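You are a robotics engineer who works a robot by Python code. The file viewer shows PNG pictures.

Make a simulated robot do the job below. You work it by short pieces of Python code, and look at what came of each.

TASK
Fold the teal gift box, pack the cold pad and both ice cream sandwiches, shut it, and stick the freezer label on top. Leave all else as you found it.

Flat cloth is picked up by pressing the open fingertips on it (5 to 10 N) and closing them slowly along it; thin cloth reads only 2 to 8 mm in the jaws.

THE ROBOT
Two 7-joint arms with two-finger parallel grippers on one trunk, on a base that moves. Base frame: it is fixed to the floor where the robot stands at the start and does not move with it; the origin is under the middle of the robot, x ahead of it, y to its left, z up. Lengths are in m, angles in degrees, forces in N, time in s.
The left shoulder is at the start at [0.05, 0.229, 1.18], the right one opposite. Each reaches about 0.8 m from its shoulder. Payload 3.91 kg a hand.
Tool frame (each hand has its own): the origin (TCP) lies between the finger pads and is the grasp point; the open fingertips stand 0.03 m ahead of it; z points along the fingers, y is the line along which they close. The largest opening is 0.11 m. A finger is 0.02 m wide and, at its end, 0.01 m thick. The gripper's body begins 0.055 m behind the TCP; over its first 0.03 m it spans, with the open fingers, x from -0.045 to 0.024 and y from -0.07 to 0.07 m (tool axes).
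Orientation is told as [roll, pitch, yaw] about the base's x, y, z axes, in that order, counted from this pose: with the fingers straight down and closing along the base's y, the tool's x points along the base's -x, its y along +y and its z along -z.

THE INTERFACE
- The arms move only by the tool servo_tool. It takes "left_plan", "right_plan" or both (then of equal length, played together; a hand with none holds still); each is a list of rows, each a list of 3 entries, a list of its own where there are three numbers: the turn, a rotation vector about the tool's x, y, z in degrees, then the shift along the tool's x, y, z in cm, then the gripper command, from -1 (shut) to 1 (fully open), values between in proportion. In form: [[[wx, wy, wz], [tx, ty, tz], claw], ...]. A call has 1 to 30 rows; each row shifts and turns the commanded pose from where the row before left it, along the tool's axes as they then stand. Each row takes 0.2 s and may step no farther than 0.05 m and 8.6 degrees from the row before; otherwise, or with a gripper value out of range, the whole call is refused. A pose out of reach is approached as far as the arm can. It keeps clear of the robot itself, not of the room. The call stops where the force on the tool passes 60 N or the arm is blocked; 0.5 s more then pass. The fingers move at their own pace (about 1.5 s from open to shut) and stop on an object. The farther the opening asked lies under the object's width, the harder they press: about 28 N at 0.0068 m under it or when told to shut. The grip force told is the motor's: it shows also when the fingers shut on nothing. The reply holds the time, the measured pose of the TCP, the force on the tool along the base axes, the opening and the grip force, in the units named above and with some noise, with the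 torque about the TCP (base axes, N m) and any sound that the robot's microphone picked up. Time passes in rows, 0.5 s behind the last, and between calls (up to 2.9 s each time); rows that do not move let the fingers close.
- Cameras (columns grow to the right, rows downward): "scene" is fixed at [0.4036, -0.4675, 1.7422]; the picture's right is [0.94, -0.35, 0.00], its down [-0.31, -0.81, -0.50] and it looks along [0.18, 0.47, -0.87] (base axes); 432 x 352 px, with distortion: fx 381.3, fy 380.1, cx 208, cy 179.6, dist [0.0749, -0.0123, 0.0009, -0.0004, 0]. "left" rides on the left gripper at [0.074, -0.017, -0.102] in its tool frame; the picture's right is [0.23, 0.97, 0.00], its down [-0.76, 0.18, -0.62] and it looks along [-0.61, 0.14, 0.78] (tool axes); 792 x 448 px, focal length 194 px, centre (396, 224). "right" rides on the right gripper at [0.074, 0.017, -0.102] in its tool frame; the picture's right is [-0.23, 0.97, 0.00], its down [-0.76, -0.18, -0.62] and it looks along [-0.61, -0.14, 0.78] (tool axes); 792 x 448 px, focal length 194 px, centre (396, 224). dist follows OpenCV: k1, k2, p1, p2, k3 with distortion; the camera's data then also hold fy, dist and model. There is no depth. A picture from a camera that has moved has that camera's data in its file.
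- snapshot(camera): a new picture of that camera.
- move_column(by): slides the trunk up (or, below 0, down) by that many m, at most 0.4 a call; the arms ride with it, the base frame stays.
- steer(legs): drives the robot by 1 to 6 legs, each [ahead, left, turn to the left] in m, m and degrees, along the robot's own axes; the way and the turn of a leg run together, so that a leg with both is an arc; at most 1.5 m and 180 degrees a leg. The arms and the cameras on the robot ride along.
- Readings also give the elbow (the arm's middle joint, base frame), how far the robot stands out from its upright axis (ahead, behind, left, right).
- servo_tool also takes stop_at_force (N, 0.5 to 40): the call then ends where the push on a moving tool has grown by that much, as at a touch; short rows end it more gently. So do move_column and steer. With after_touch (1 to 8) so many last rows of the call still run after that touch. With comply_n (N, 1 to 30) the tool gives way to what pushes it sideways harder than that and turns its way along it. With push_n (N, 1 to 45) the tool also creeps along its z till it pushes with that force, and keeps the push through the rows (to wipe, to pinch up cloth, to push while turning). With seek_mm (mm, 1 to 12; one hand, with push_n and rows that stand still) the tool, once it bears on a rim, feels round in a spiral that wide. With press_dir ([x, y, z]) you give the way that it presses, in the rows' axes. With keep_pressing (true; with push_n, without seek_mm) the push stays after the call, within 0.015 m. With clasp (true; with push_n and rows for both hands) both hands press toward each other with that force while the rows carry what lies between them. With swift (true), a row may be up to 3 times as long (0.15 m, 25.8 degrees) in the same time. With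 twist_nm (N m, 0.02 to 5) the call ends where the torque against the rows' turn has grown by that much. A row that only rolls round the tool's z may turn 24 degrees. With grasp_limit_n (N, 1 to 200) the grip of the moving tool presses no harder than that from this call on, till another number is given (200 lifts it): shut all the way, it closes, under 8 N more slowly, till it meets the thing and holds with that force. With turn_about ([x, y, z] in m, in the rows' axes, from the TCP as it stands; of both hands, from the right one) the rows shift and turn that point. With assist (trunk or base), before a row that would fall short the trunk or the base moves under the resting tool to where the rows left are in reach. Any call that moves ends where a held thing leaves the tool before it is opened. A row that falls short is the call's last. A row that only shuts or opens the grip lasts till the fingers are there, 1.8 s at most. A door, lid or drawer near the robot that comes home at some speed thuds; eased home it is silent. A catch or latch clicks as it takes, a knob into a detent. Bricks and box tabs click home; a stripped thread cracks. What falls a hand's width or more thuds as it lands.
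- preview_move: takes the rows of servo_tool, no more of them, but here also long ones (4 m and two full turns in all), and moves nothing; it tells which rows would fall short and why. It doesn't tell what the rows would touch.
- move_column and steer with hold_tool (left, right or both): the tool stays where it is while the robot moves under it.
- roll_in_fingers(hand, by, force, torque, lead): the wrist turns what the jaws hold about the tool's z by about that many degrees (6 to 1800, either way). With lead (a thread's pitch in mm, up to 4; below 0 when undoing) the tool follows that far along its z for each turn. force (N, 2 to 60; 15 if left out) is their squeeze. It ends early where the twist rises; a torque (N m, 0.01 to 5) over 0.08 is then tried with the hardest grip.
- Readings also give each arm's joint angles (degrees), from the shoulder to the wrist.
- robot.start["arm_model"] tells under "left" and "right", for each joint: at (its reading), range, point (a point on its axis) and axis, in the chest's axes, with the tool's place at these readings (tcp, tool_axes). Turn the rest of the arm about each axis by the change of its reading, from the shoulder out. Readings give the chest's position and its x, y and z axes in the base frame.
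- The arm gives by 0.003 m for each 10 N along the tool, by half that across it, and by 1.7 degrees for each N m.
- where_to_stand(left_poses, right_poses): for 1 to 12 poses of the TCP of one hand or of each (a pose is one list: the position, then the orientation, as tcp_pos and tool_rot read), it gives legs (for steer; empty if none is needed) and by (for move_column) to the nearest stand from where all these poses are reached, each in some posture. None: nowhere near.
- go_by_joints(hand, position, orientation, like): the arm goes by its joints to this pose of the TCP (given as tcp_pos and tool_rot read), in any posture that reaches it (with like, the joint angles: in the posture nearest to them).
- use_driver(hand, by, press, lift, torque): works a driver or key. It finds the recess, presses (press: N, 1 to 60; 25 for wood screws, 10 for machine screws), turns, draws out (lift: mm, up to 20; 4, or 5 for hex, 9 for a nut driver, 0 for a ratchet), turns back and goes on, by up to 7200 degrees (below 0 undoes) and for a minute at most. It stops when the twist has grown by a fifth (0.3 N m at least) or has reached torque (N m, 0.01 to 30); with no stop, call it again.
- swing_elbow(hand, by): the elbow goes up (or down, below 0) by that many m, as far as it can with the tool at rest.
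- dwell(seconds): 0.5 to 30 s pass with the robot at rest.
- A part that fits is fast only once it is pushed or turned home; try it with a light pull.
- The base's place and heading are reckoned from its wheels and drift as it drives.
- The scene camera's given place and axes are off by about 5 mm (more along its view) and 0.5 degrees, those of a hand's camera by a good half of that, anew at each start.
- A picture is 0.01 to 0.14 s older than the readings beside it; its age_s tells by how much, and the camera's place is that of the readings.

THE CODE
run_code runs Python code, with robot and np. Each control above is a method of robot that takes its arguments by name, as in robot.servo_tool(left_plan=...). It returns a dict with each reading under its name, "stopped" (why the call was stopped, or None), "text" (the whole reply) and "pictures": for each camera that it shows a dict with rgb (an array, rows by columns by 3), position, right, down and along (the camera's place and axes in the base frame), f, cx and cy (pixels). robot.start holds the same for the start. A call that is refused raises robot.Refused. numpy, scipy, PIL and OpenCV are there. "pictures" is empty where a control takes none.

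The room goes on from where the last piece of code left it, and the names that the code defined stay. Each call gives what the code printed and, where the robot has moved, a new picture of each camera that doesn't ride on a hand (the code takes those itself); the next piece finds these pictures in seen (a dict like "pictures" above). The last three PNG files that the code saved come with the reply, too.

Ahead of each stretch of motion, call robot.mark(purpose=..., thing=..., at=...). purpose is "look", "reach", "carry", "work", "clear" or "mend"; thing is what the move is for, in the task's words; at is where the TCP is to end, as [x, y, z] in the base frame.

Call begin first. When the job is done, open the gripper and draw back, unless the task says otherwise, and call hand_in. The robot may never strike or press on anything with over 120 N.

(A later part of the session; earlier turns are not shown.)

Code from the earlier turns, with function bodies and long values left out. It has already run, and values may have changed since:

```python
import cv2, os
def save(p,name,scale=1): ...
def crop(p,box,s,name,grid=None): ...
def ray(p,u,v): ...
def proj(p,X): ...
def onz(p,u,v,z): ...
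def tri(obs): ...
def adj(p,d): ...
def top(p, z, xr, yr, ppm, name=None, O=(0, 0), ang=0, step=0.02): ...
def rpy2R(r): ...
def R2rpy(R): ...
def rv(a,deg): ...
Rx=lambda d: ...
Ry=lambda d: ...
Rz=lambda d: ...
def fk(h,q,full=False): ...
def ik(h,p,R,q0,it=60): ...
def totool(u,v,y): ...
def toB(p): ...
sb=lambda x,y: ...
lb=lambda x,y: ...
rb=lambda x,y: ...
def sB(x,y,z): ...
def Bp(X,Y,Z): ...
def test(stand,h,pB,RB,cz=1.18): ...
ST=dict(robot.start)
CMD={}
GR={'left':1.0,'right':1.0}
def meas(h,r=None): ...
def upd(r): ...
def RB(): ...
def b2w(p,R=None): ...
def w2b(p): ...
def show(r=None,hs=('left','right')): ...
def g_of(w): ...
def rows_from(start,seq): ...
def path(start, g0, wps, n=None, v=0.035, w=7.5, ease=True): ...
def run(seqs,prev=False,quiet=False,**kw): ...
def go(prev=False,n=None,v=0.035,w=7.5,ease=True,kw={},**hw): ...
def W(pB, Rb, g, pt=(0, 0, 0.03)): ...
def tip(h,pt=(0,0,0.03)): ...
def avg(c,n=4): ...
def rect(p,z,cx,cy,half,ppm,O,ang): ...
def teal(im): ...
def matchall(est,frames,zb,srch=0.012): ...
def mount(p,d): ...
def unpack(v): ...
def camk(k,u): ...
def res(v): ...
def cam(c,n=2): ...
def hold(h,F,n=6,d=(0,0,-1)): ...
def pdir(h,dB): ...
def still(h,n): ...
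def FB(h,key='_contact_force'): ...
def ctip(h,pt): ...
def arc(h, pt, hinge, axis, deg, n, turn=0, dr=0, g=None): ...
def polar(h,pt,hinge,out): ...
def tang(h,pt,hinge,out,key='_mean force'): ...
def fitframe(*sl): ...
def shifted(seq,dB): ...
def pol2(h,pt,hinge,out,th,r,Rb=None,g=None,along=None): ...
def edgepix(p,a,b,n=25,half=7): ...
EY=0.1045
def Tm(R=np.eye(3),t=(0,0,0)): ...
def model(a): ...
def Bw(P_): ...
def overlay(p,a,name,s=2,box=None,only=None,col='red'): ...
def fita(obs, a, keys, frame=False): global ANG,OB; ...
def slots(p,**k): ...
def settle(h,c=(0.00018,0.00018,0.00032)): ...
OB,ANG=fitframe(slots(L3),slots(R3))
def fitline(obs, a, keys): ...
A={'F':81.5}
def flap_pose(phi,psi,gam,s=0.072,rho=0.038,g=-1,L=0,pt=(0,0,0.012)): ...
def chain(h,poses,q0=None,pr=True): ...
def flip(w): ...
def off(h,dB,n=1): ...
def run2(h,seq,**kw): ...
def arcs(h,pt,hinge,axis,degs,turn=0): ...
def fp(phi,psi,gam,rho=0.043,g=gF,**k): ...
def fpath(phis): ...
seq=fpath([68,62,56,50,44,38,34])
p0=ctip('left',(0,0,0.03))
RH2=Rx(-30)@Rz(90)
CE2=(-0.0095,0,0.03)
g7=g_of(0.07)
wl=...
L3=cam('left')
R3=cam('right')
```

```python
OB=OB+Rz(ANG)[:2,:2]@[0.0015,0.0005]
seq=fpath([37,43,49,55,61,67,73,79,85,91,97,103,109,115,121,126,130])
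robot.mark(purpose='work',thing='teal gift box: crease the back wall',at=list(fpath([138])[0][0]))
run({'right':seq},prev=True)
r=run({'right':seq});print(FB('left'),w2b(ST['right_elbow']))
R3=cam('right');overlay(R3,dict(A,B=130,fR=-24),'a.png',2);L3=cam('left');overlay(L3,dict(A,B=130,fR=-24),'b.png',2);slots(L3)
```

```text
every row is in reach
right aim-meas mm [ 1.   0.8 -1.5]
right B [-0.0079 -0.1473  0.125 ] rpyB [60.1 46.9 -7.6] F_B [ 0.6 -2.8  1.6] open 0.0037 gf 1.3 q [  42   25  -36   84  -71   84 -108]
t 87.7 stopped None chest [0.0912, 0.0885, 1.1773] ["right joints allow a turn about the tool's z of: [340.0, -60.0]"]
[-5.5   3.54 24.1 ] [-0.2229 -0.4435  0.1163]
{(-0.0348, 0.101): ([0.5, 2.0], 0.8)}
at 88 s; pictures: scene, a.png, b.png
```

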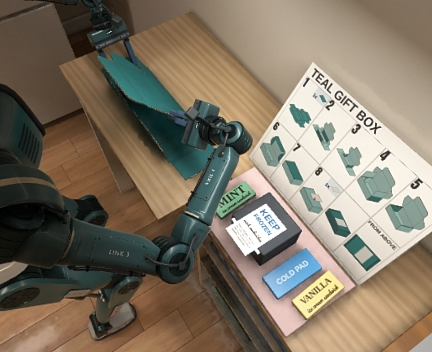

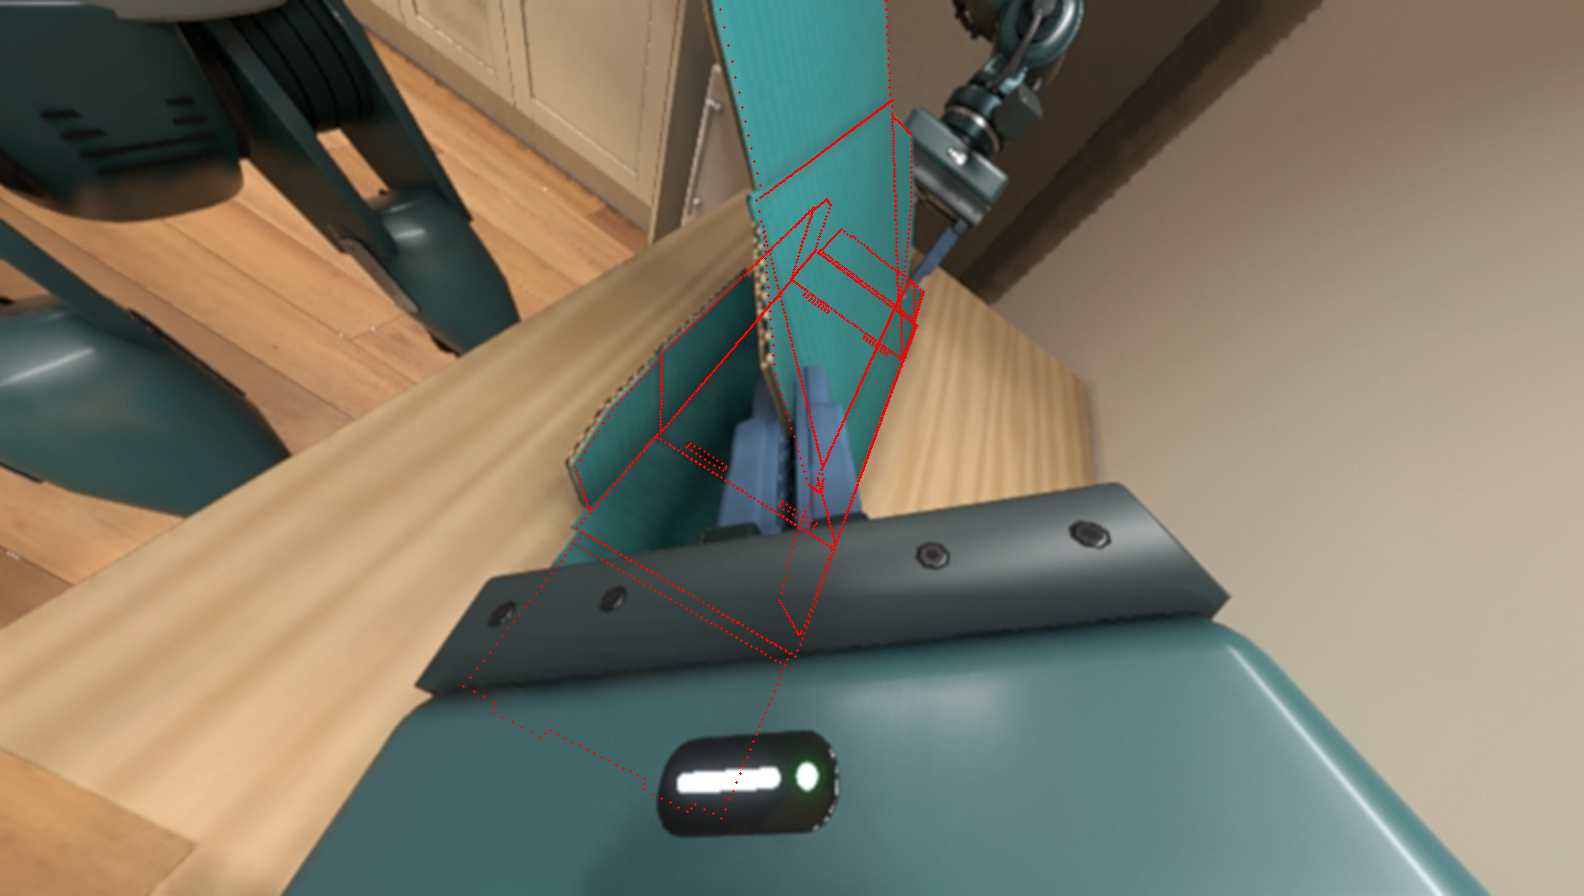

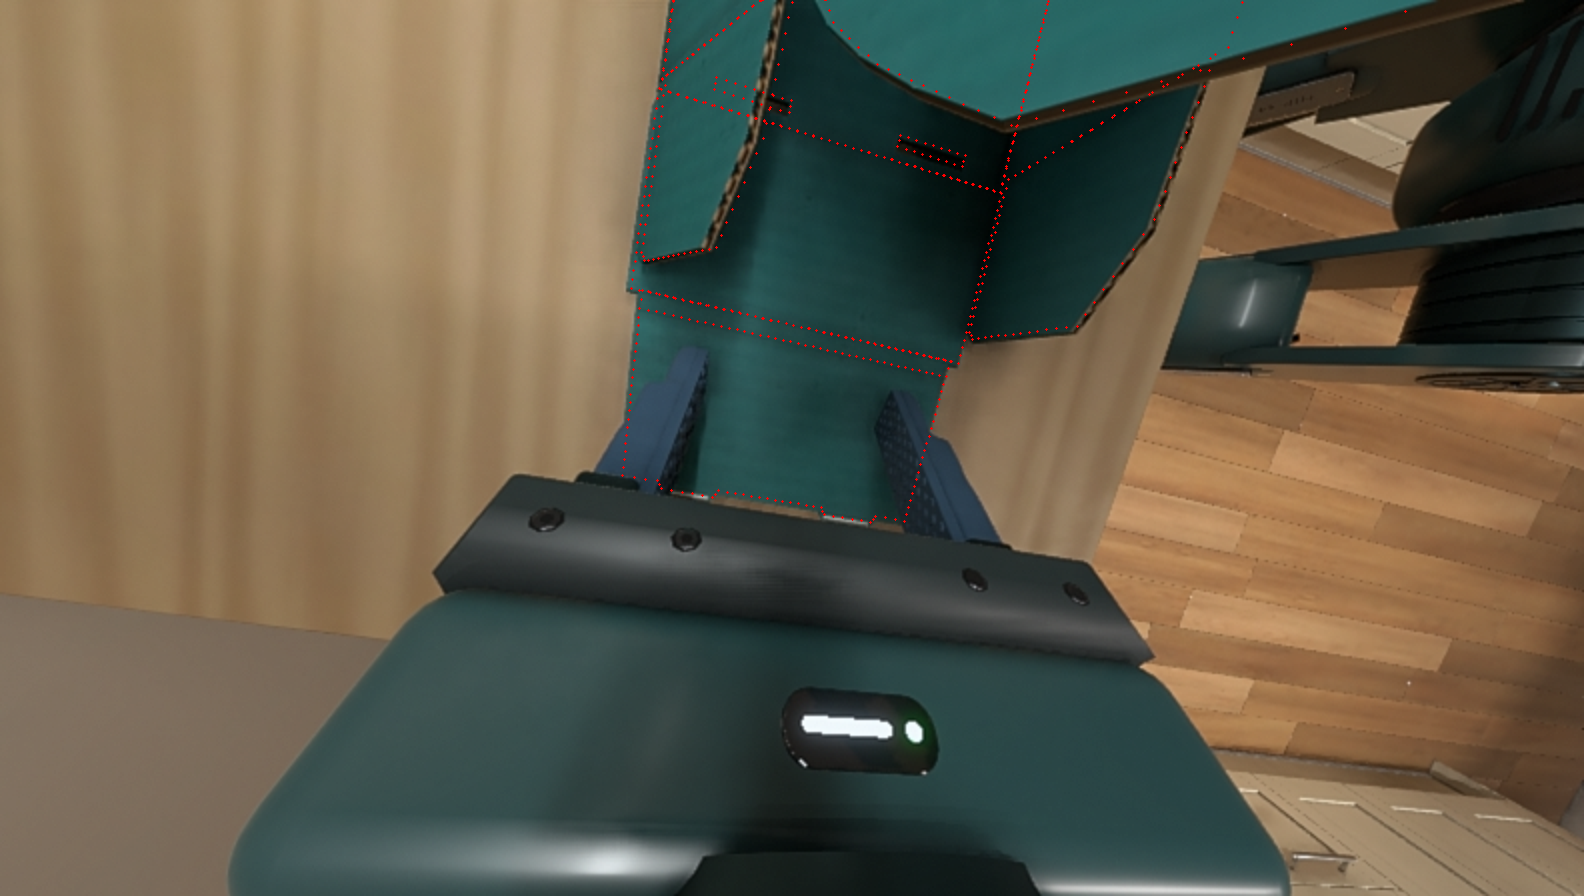

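```python
r=run({'right':fpath([134,138,141])})
r=upd(robot.dwell(seconds=5));print(FB('right','_mean force'))
L3=cam('left');overlay(L3,dict(A,B=136,L=8,fR=-28),'b.png',4,(280,0,660,200))
def fp2(phi,psi,gam): return fp(phi,psi,gam)
seq=[fp(f,np.interp(f,[78,141],[20,-29]),np.interp(f,[78,141],[-8,-5])) for f in(137,131,125,119,113,107,101,95,89,83,79)]
robot.mark(purpose='work',thing='teal gift box: let the back wall spring back',at=list(seq[-1][0]))
r=run({'right':seq})
R3=cam('right');overlay(R3,dict(A,B=79,fR=20),'a.png',2)
```

```text
right aim-meas mm [ 1.2 -0.8 -0.4]
right B [-0.0275 -0.1438  0.1107] rpyB [57.8 35.9 -5.4] F_B [ 1.3 -0.7  2.4] open 0.0038 gf 3.9 q [  40   27  -37   90  -76   82 -115]
t 88.7 stopped None chest [0.0911, 0.0886, 1.1773] ["right joints allow a turn about the tool's z of: [350.0, -50.0]"]
[ 1.68 -1.1   1.46]
right aim-meas mm [48.5  1.6  5.4]
right B [ 0.027  -0.15    0.1378] rpyB [ 68.1  71.6 -20.4] F_B [ 0.7  0.2 -0.5] open 0.003 gf 1.2 q [ 36  25 -31  84 -65  69 -88]
t 95.6 stopped stopped in row 8 (right hand): the held thing left the tool; the commanded pose is now the measured one chest [0.0912, 0.0886, 1.1773] ["right joints allow a turn about the tool's z of: [330.0, -80.0]", 'stopped in row 8 (right hand): the held thing left the tool; the commanded pose is now the measured one']
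at 96 s; pictures: scene, b.png, a.png
```

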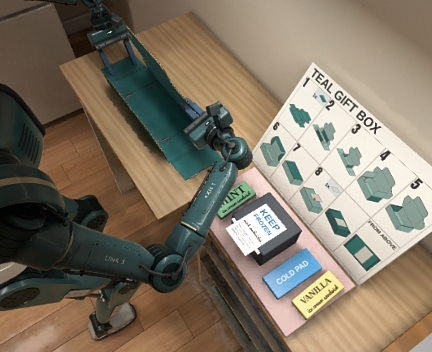

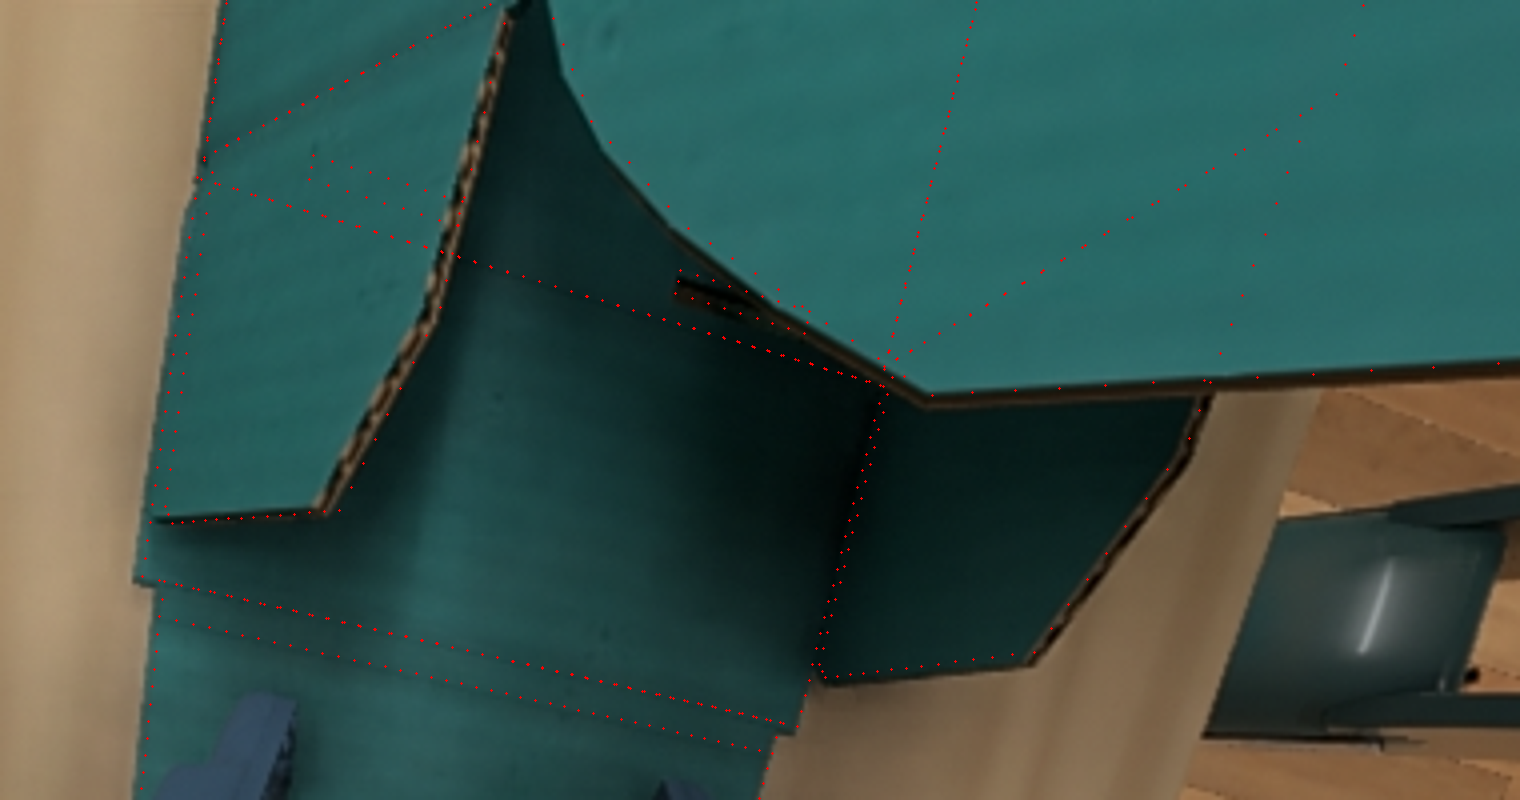

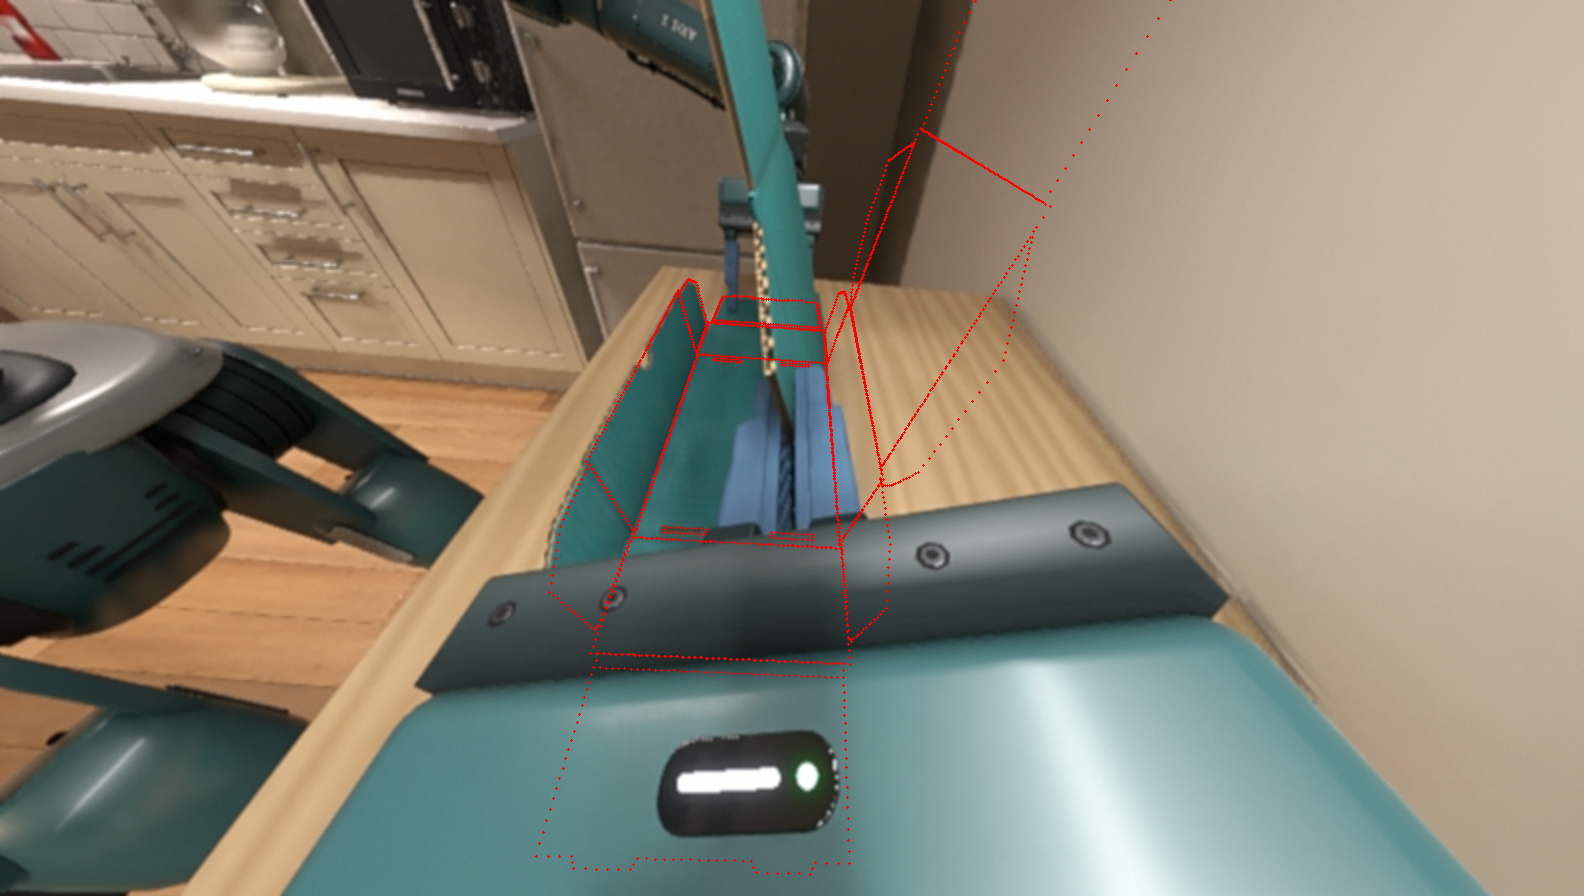

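```python
CMD['right']=meas('right')
wr=[fp(92,6,-7,0.046,g_of(0.02)),fp(83,12,-7,0.06,g_of(0.034)),fp(83,14,-7,0.095,g_of(0.034))]
robot.mark(purpose='clear',thing='teal gift box: lid flap',at=list(wr[-1][0]))
r=go(right=wr)
R3=cam('right');L3=cam('left');overlay(R3,dict(A,B=82,fR=20),'a.png',2);overlay(L3,dict(A,B=82,fR=20),'b.png',2)
```

```text
right aim-meas mm [-0.1 -0.9  0.4]
right B [ 0.0579 -0.1994  0.1439] rpyB [ -37.4   79.  -140.9] F_B [-0.1  0.2  0.5] open 0.0339 gf 0.0 q [ 35  33 -30  88 -66  58 -60]
t 97.5 stopped None chest [0.0911, 0.0887, 1.1773] ["right joints allow a turn about the tool's z of: [300.0, -110.0]"]
at 98 s; pictures: scene, a.png, b.png
```

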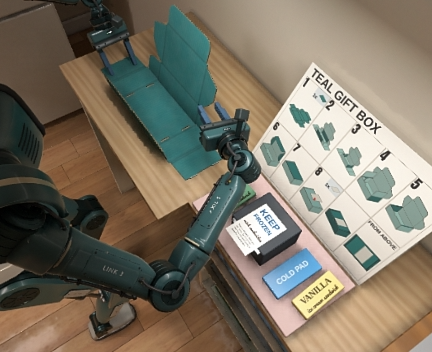

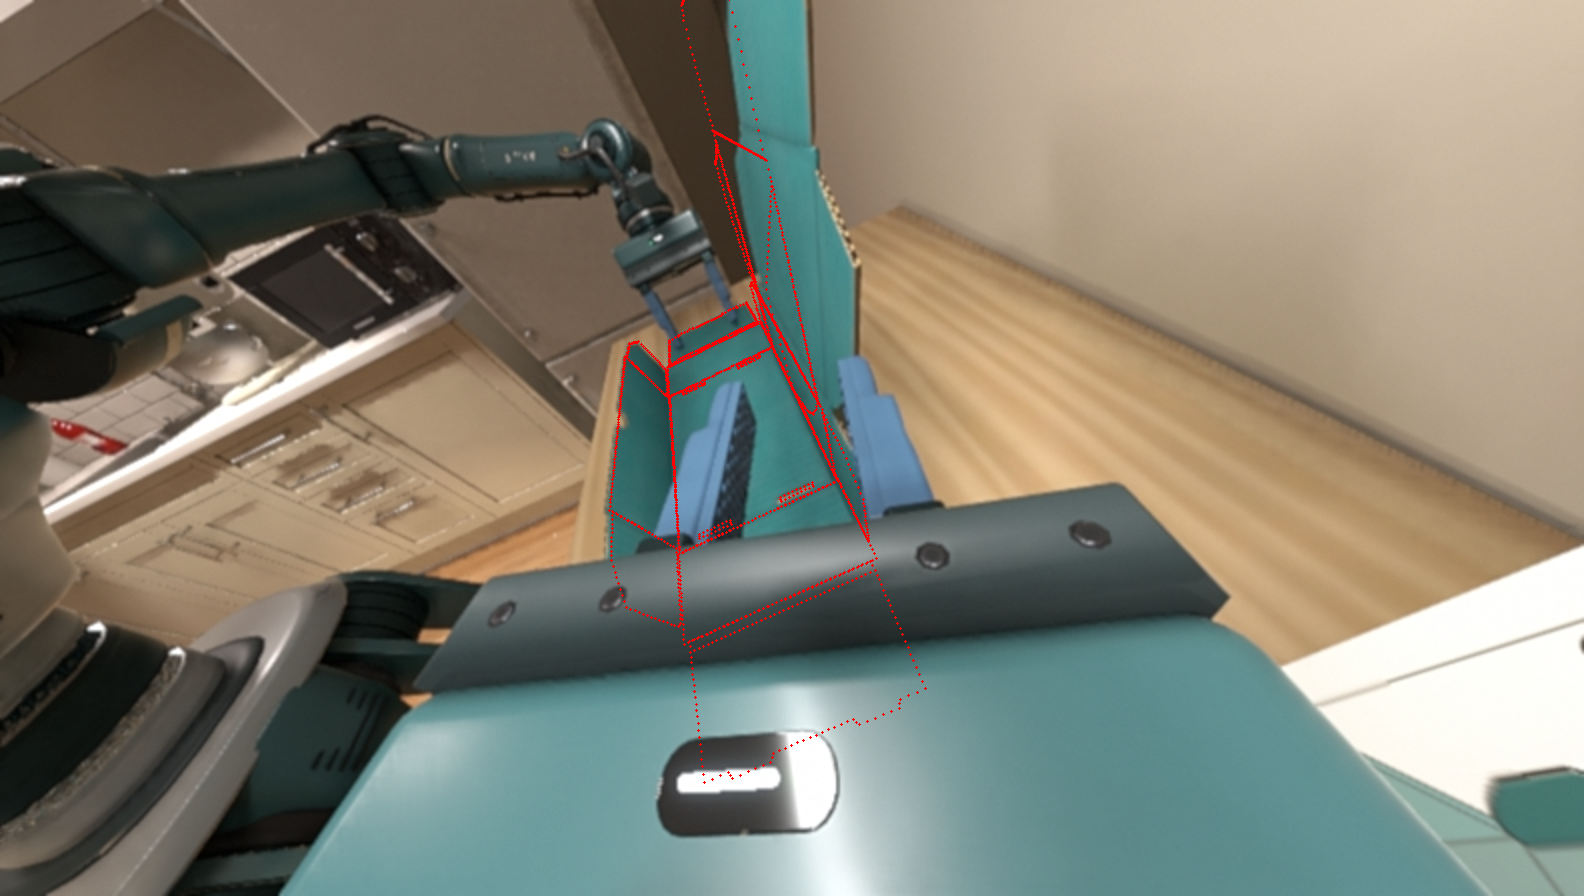

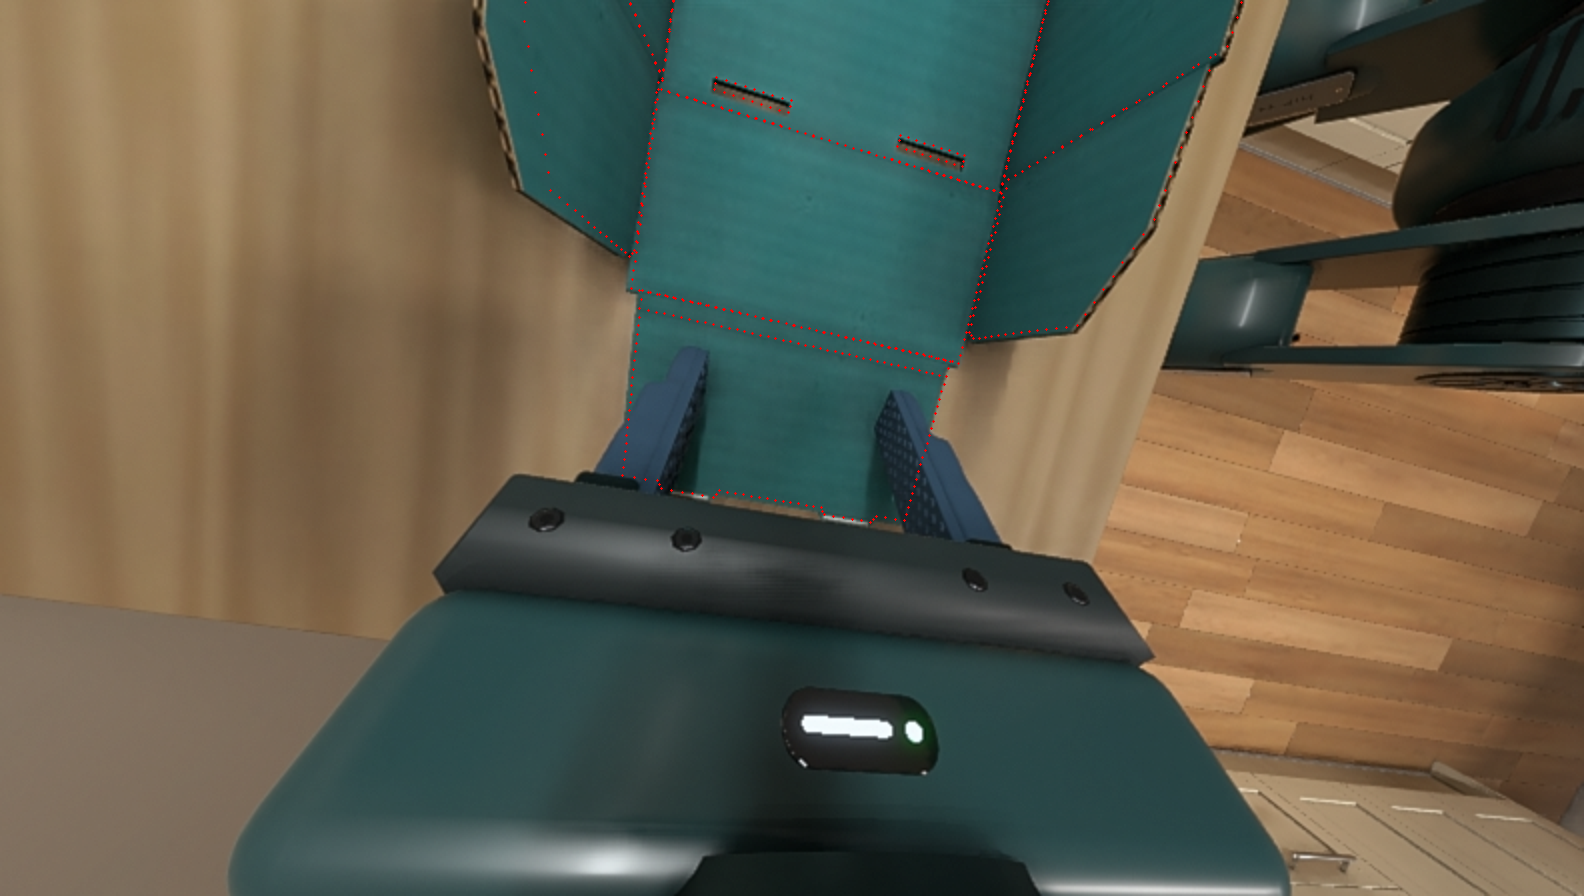

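```python
A=fita([(L3,'eBL',3,517/2,189/2),(L3,'eBL',2,480/2,25/2),(R3,'L',1,818/2,147/2),(R3,'L',2,736/2,147/2),(R3,'fR',5,858/2,264/2)],dict(A,B=72,L=0,fR=10),['B','L','fR']);print(A)
S3=cam('scene',4);overlay(S3,A,'a.png',6,(70,0,270,200));overlay(R3,A,'b.png',3,(250,0,550,300))
```

```text
res px [  1.7  -1.7  -1.   -4.7  -1.7   1.    1.4 -11.    0.1   0.5] frame []
{'F': 81.5, 'B': 72.8, 'L': 4.9, 'fR': 5.3}
at 98 s; pictures: a.png, b.png
```

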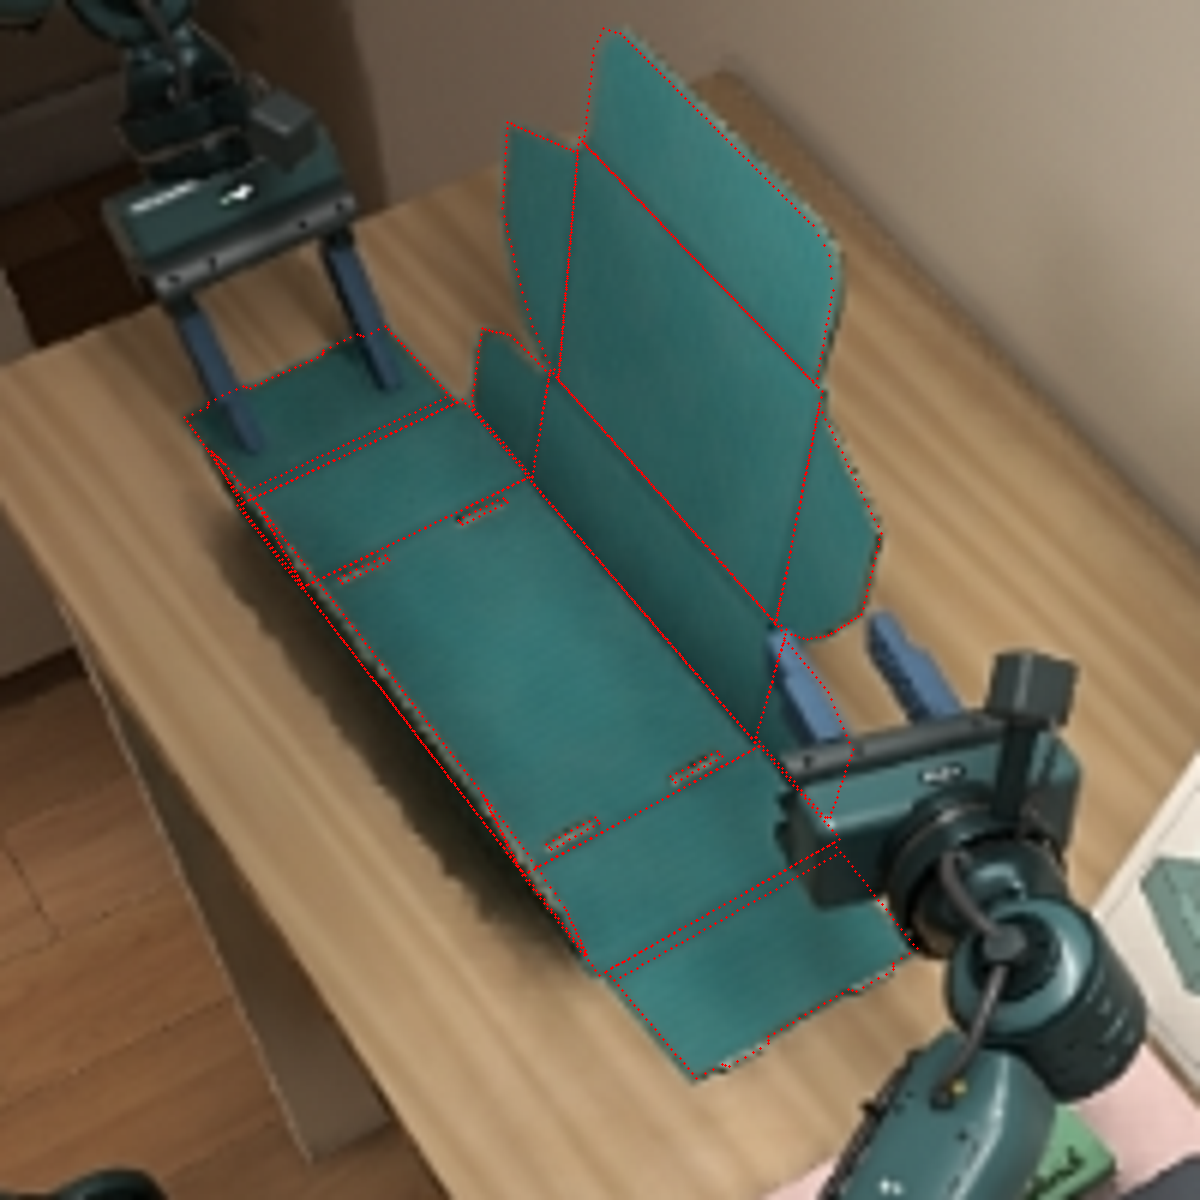

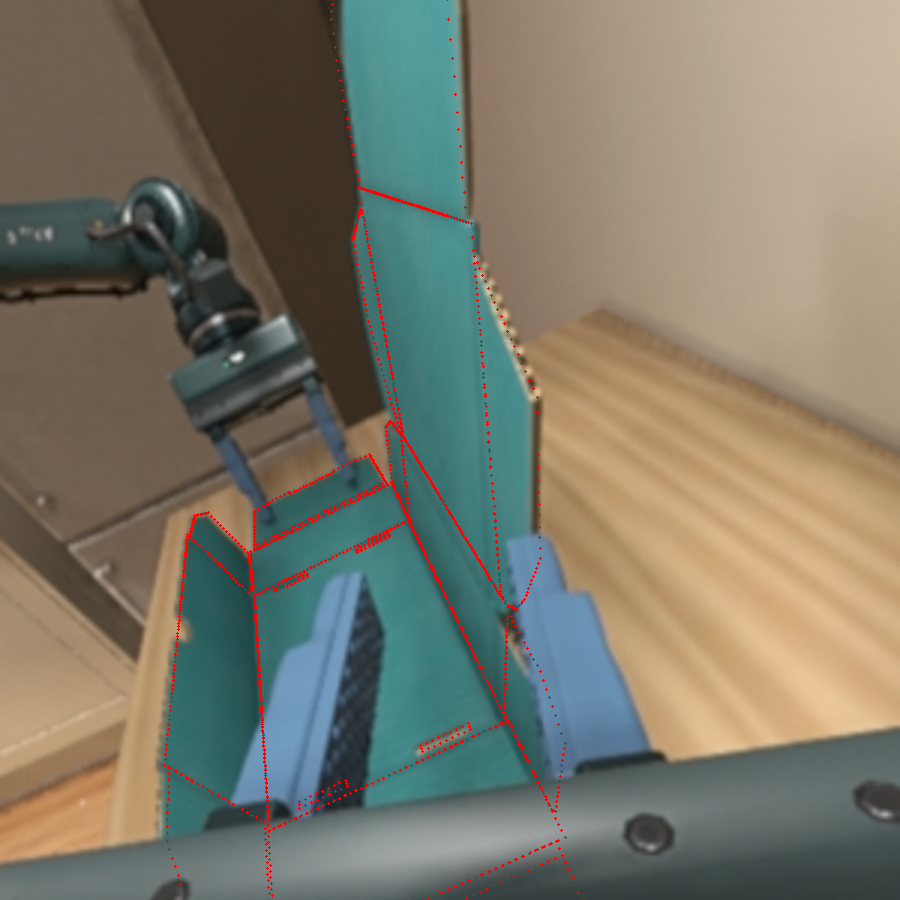

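```python
from scipy.spatial import cKDTree
from matplotlib.path import Path as MPath
def boxpts(xr,yr,zr,d=0.005):
    g=[np.linspace(a,b,max(2,int(abs(b-a)/d)+1)) for a,b in(xr,yr,zr)];P_=np.array(np.meshgrid(*g,indexing='ij')).reshape(3,-1).T
    m=np.zeros(len(P_),bool)
    for i,(a,b) in enumerate((xr,yr,zr)): m|=np.isclose(P_[:,i],a)|np.isclose(P_[:,i],b)
    return P_[m]
def handpts(h,w):
    sy=1 if h=='right' else -1;o={}
    o['fing']=np.vstack([np.vstack([boxpts((-.01,.01),(s*w/2,s*(w/2+.01)),(0.005,0.03),.003),boxpts((-.01,.01),(s*w/2,s*(w/2+.017)),(-.055,0.005),.004)]) for s in(1,-1)])
    o['body']=np.vstack([boxpts((-.026,.026),(-.072,.072),(-.115,-.055)),boxpts((-.05,-.024),(-.04,.04),(-.115,-.055))])
    o['wrist']=boxpts((-.042,.042),(-.042,.042),(-.235,-.115),.007)
    o['cam']=np.vstack([boxpts((.058,.1),(sy*.017-.02,sy*.017+.02),(-.135,-.095)),boxpts((.03,.08),(-.01,.01),(-.17,-.13))])
    return o
def panelpts(a,d=0.003):
    m=model(a);o={}
    for k,P_ in m.items():
        if k[0]=='_' or k[:4]=='slot': continue
        M=m['_'+k];q=(np.linalg.inv(M)@np.c_[P_,np.ones(len(P_))].T).T[:,:2];lo,hi=q.min(0),q.max(0)
        G=np.array(np.meshgrid(np.linspace(lo[0],hi[0],int((hi[0]-lo[0])/d)+2),np.linspace(lo[1],hi[1],int((hi[1]-lo[1])/d)+2))).reshape(2,-1).T
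        G=G[MPath(q).contains_points(G,radius=1e-4)|MPath(q).contains_points(G,radius=-1e-4)];o[k]=G@M[:3,:2].T+M[:3,3]
    return o
def handB(h,pose):
    p,R,g=pose;pb=w2b(p);Rb=RB().T@R;return {k:x@Rb.T+pb for k,x in handpts(h,(g+1)*0.055).items()}
def clear(h,seq,a,other=None,lim=0.012,skip=()):
    for i,pose in enumerate(seq):
        pp=panelpts(a[i] if isinstance(a,list) else a) if (isinstance(a,list) or i==0) else pp
        hp=handB(h,pose);out=[]
        if other is not None: pp['OTHER']=np.vstack(list(handB('left' if h=='right' else 'right',other).values()))
        for k,x in hp.items():
            T=cKDTree(x)
            for n,y in pp.items():
                if (k,n) in skip: continue
                dd=T.query(y,distance_upper_bound=0.04)[0].min()
                if dd<(lim if n!='OTHER' else 0.03): out.append('%s-%s %.0f'%(k,n,dd*1000))
            if x[:,2].min()<lim: out.append('%s-table %.0f'%(k,x[:,2].min()*1000))
        print(i,w2b(pose[0]+pose[1]@[0,0,.03]).round(3),out)
def earpt(sx,sy,psi,rho,z,hx,offs=0.012):
    s,c=np.sin(np.radians(psi)),np.cos(np.radians(psi));return (sx*(hx-rho*s+offs*c),sy*(EY+rho*c+offs*s),z)
A.update(L=4)
def lean(out,back,yaw,sy=-1): return Rx(-sy*out)@Ry(-back)@Rz(yaw)
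w1=[W((0.085,-0.19,0.09),lean(62,0,-75),g_of(0.015)),W((0.097,-0.178,0.04),lean(50,0,-55),-1),W(earpt(1,-1,-8,0.05,0.027,0.075),lean(47,0,-50),-1)]
eb=[(5,.05,.027,.073,45,2,-46),(20,.049,.026,.071,41,5,-40),(35,.047,.025,.070,36,8,-33),(50,.045,.024,.070,30,10,-26),(65,.044,.022,.071,24,11,-19),(80,.043,.02,.072,18,12,-12),(95,.042,.018,.073,13,12,-6),(110,.042,.017,.074,9,12,-2),(122,.042,.017,.075,6,12,0),(132,.042,.017,.076,4,12,0)]
w2=[W(earpt(1,-1,ps,rho,z,hx),lean(o,b,y),-1) for ps,rho,z,hx,o,b,y in eb]
s1=path(CMD['right'],GR['right'],w1);print(len(s1));clear('right',s1,A)
clear('right',w2,[dict(A,eBR=e[0],B=78) for e in eb],skip=[('fing','eBR')])
chain('right',w1+w2[::3]);print(robot.preview_move(right_plan=rows_from(CMD['right'],w1+w2))['text'])
```

```text
Traceback (most recent call last):
  File "code45", line 3, in <module>
    from matplotlib.path import Path as MPath
ModuleNotFoundError: No module named 'matplotlib'
at 98 s; pictures: none, as the robot has not moved
```

```python
from scipy.spatial import cKDTree
def boxpts(xr,yr,zr,d=0.005):
    g=[np.linspace(a,b,max(2,int(abs(b-a)/d)+1)) for a,b in(xr,yr,zr)];P_=np.array(np.meshgrid(*g,indexing='ij')).reshape(3,-1).T
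    m=np.zeros(len(P_),bool)
    for i,(a,b) in enumerate((xr,yr,zr)): m|=np.isclose(P_[:,i],a)|np.isclose(P_[:,i],b)
    return P_[m]
def handpts(h,w):
    sy=1 if h=='right' else -1;o={}
    o['fing']=np.vstack([np.vstack([boxpts((-.01,.01),(s*w/2,s*(w/2+.01)),(0.005,0.03),.003),boxpts((-.01,.01),(s*w/2,s*(w/2+.017)),(-.055,0.005),.004)]) for s in(1,-1)])
    o['body']=np.vstack([boxpts((-.026,.026),(-.072,.072),(-.115,-.055)),boxpts((-.05,-.024),(-.04,.04),(-.115,-.055))])
    o['wrist']=boxpts((-.042,.042),(-.042,.042),(-.235,-.115),.007)
    o['cam']=np.vstack([boxpts((.058,.1),(sy*.017-.02,sy*.017+.02),(-.135,-.095)),boxpts((.03,.08),(-.01,.01),(-.17,-.13))])
    return o
_PG={}
def panelpts(a,d=0.003):
    m=model(a);o={}
    for k,P_ in m.items():
        if k[0]=='_' or k[:4]=='slot': continue
        M=m['_'+k]
        if k not in _PG:
            q=(np.linalg.inv(M)@np.c_[P_,np.ones(len(P_))].T).T[:,:2];lo,hi=q.min(0),q.max(0)
            G=np.array(np.meshgrid(np.linspace(lo[0],hi[0],int((hi[0]-lo[0])/d)+2),np.linspace(lo[1],hi[1],int((hi[1]-lo[1])/d)+2))).reshape(2,-1).T
            c=(q*1000).astype(np.float32);_PG[k]=G[[cv2.pointPolygonTest(c,(float(x*1000),float(y*1000)),True)>-0.2 for x,y in G]]
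        o[k]=_PG[k]@M[:3,:2].T+M[:3,3]
    return o
def handB(h,pose):
    p,R,g=pose;pb=w2b(p);Rb=RB().T@R;return {k:x@Rb.T+pb for k,x in handpts(h,(g+1)*0.055).items()}
def clear(h,seq,a,other=None,lim=0.012,skip=()):
    for i,pose in enumerate(seq):
        pp=panelpts(a[i] if isinstance(a,list) else a)
        hp=handB(h,pose);out=[]
        if other is not None: pp['OTHER']=np.vstack(list(handB('left' if h=='right' else 'right',other[i] if isinstance(other,list) else other).values()))
        for k,x in hp.items():
            T=cKDTree(x)
            for n,y in pp.items():
                if (k,n) in skip: continue
                dd=T.query(y,distance_upper_bound=0.04)[0].min()
                if dd<(lim if n!='OTHER' else 0.03): out.append('%s-%s %.0f'%(k,n,dd*1000))
            if x[:,2].min()<lim: out.append('%s-table %.0f'%(k,x[:,2].min()*1000))
        print(i,w2b(pose[0]+pose[1]@[0,0,.03]).round(3),out)
def earpt(sx,sy,psi,rho,z,hx,offs=0.012):
    s,c=np.sin(np.radians(psi)),np.cos(np.radians(psi));return (sx*(hx-rho*s+offs*c),sy*(EY+rho*c+offs*s),z)
A.update(L=4)
def lean(out,back,yaw,sy=-1): return Rx(-sy*out)@Ry(-back)@Rz(yaw)
w1=[W((0.085,-0.19,0.09),lean(62,0,-75),g_of(0.015)),W((0.097,-0.178,0.04),lean(50,0,-55),-1),W(earpt(1,-1,-8,0.05,0.027,0.075),lean(47,0,-50),-1)]
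eb=[(5,.05,.027,.073,45,2,-46),(20,.049,.026,.071,41,5,-40),(35,.047,.025,.070,36,8,-33),(50,.045,.024,.070,30,10,-26),(65,.044,.022,.071,24,11,-19),(80,.043,.02,.072,18,12,-12),(95,.042,.018,.073,13,12,-6),(110,.042,.017,.074,9,12,-2),(122,.042,.017,.075,6,12,0),(132,.042,.017,.076,4,12,0)]
w2=[W(earpt(1,-1,ps,rho,z,hx),lean(o,b,y),-1) for ps,rho,z,hx,o,b,y in eb]
s1=path(CMD['right'],GR['right'],w1);print(len(s1));clear('right',s1,A)
clear('right',w2,[dict(A,eBR=e[0],B=78) for e in eb],skip=[('fing','eBR')])
chain('right',w1+w2[::3]);print(robot.preview_move(right_plan=rows_from(CMD['right'],w1+w2))['text'])
```

```text
11
0 [ 0.066 -0.174  0.137] []
1 [ 0.07  -0.178  0.131] []
2 [ 0.075 -0.183  0.122] []
3 [ 0.079 -0.186  0.112] []
4 [ 0.083 -0.188  0.1  ] []
5 [ 0.085 -0.19   0.088] []
6 [ 0.089 -0.19   0.074] []
7 [ 0.093 -0.186  0.059] []
8 [ 0.096 -0.18   0.043] ['fing-eBR 11']
9 [ 0.096 -0.165  0.032] ['fing-eBR 4']
10 [ 0.094 -0.152  0.027] ['fing-eBR 1']
0 [ 0.081 -0.155  0.027] []
1 [ 0.066 -0.155  0.026] ['body-fR 2']
2 [ 0.053 -0.15   0.025] ['body-fR 1']
3 [ 0.043 -0.143  0.024] ['body-fR 3']
4 [ 0.036 -0.134  0.022] ['body-fR 4']
5 [ 0.032 -0.124  0.02 ] []
6 [ 0.03  -0.113  0.018] []
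7 [ 0.03  -0.101  0.017] []
8 [ 0.033 -0.092  0.017] []
9 [ 0.037 -0.085  0.017] []
[ 52  31 -44  69 -70  77 -88] err 0.000 tcp [ 0.085 -0.216  0.104] wrist [ 0.08 -0.38  0.19] elbow [-0.2  -0.47  0.16] cam [ 0.08 -0.27  0.22]
[  57   28  -54   64  -77   74 -106] err 0.000 tcp [ 0.097 -0.201  0.059] wrist [ 0.1  -0.35  0.18] elbow [-0.18 -0.46  0.17] cam [ 0.07 -0.23  0.18]
[  59   26  -60   65  -79   70 -108] err 0.000 tcp [ 0.094 -0.174  0.047] wrist [ 0.09 -0.31  0.18] elbow [-0.17 -0.45  0.18] cam [ 0.06 -0.2   0.17]
[  59   30  -63   73  -80   66 -106] err 0.000 tcp [ 0.08  -0.177  0.048] wrist [ 0.07 -0.31  0.18] elbow [-0.18 -0.47  0.18] cam [ 0.04 -0.2   0.17]
[  66   35  -76   94 -100   61  -98] err 0.000 tcp [ 0.038 -0.157  0.05 ] wrist [ 0.01 -0.25  0.21] elbow [-0.18 -0.49  0.21] cam [-0.04 -0.16  0.15]
[  78   23  -90   94 -109   69 -102] err 0.000 tcp [ 0.024 -0.119  0.047] wrist [-0.02 -0.16  0.23] elbow [-0.14 -0.43  0.25] cam [-0.07 -0.11  0.13]
[  84   12  -98   85 -106   74 -105] err 0.000 tcp [ 0.031 -0.087  0.046] wrist [-0.01 -0.1   0.23] elbow [-0.12 -0.38  0.28] cam [-0.06 -0.08  0.13]
every row is in reach
at 98 s; pictures: scene
```

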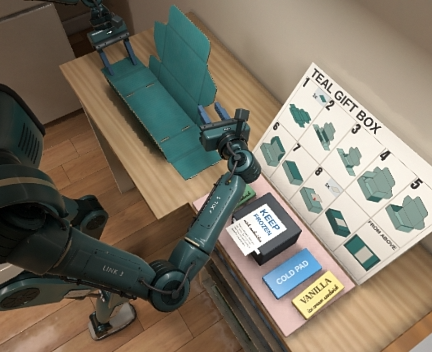

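```python
w1=[W((0.088,-0.19,0.09),lean(62,0,-75),g_of(0.015)),W((0.1,-0.178,0.04),lean(53,0,-60),-1),W(earpt(1,-1,-10,0.051,0.027,0.075),lean(51,0,-56),-1)]
eb=[(5,.051,.027,.073,51,3,-52),(20,.05,.026,.071,50,8,-48),(35,.048,.025,.070,47,14,-43),(50,.045,.024,.070,42,18,-38),(62,.044,.022,.071,36,20,-32),(74,.043,.021,.071,30,21,-26),(86,.043,.02,.072,24,20,-20),(98,.042,.018,.073,18,18,-14),(110,.042,.017,.074,13,16,-9),(122,.042,.017,.075,8,14,-4),(132,.042,.017,.076,5,12,0)]
w2=[W(earpt(1,-1,ps,rho,z,hx),lean(o,b,y),-1) for ps,rho,z,hx,o,b,y in eb]
clear('right',w2,[dict(A,eBR=e[0],B=86 if e[0]<80 else 76) for e in eb],skip=[('fing','eBR')])
robot.mark(purpose='reach',thing='teal gift box: right back ear',at=list(w1[-1][0]))
go(right=w1)
robot.mark(purpose='work',thing='teal gift box: fold the right back ear in',at=list(w2[-1][0]))
r=run({'right':path(CMD['right'],GR['right'],w2,w=7.0)})
R3=cam('right');L3=cam('left');overlay(R3,dict(A,eBR=132),'a.png',2);S3=cam('scene',3);overlay(S3,dict(A,eBR=132),'b.png',6,(70,0,270,200))
```

```text
0 [ 0.081 -0.156  0.027] []
1 [ 0.065 -0.156  0.026] []
2 [ 0.052 -0.151  0.025] []
3 [ 0.043 -0.143  0.024] ['body-fR 10']
4 [ 0.038 -0.136  0.022] ['body-fR 1']
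5 [ 0.033 -0.128  0.021] []
6 [ 0.03  -0.119  0.02 ] []
7 [ 0.03  -0.111  0.018] ['fing-oR 11']
8 [ 0.03  -0.101  0.017] ['fing-base 11', 'fing-oR 11']
9 [ 0.033 -0.092  0.017] []
10 [ 0.037 -0.085  0.017] []
right aim-meas mm [-2.3  1.5  0.5]
right B [ 0.098  -0.1774  0.0454] rpyB [ 34.4  40.  -43.2] F_B [0.1 0.4 0. ] open 0.0001 gf 21.3 q [  53   22  -47   63  -85   75 -105]
t 99.9 stopped None chest [0.0911, 0.0887, 1.1773] ["right joints allow a turn about the tool's z of: [280.0, -60.0]"]
right aim-meas mm [-0.9  0.7  0.8]
right B [ 0.0315 -0.0886  0.0454] rpyB [  4.7 -12.1  -1.1] F_B [-0.2 -2.  -0.7] open 0.0001 gf 20.9 q [  66   12  -75   86 -123   89 -112]
t 103.4 stopped None chest [0.0899, 0.0879, 1.1768] ["right joints allow a turn about the tool's z of: [310.0, -60.0]"]
at 103 s; pictures: scene, a.png, b.png
```

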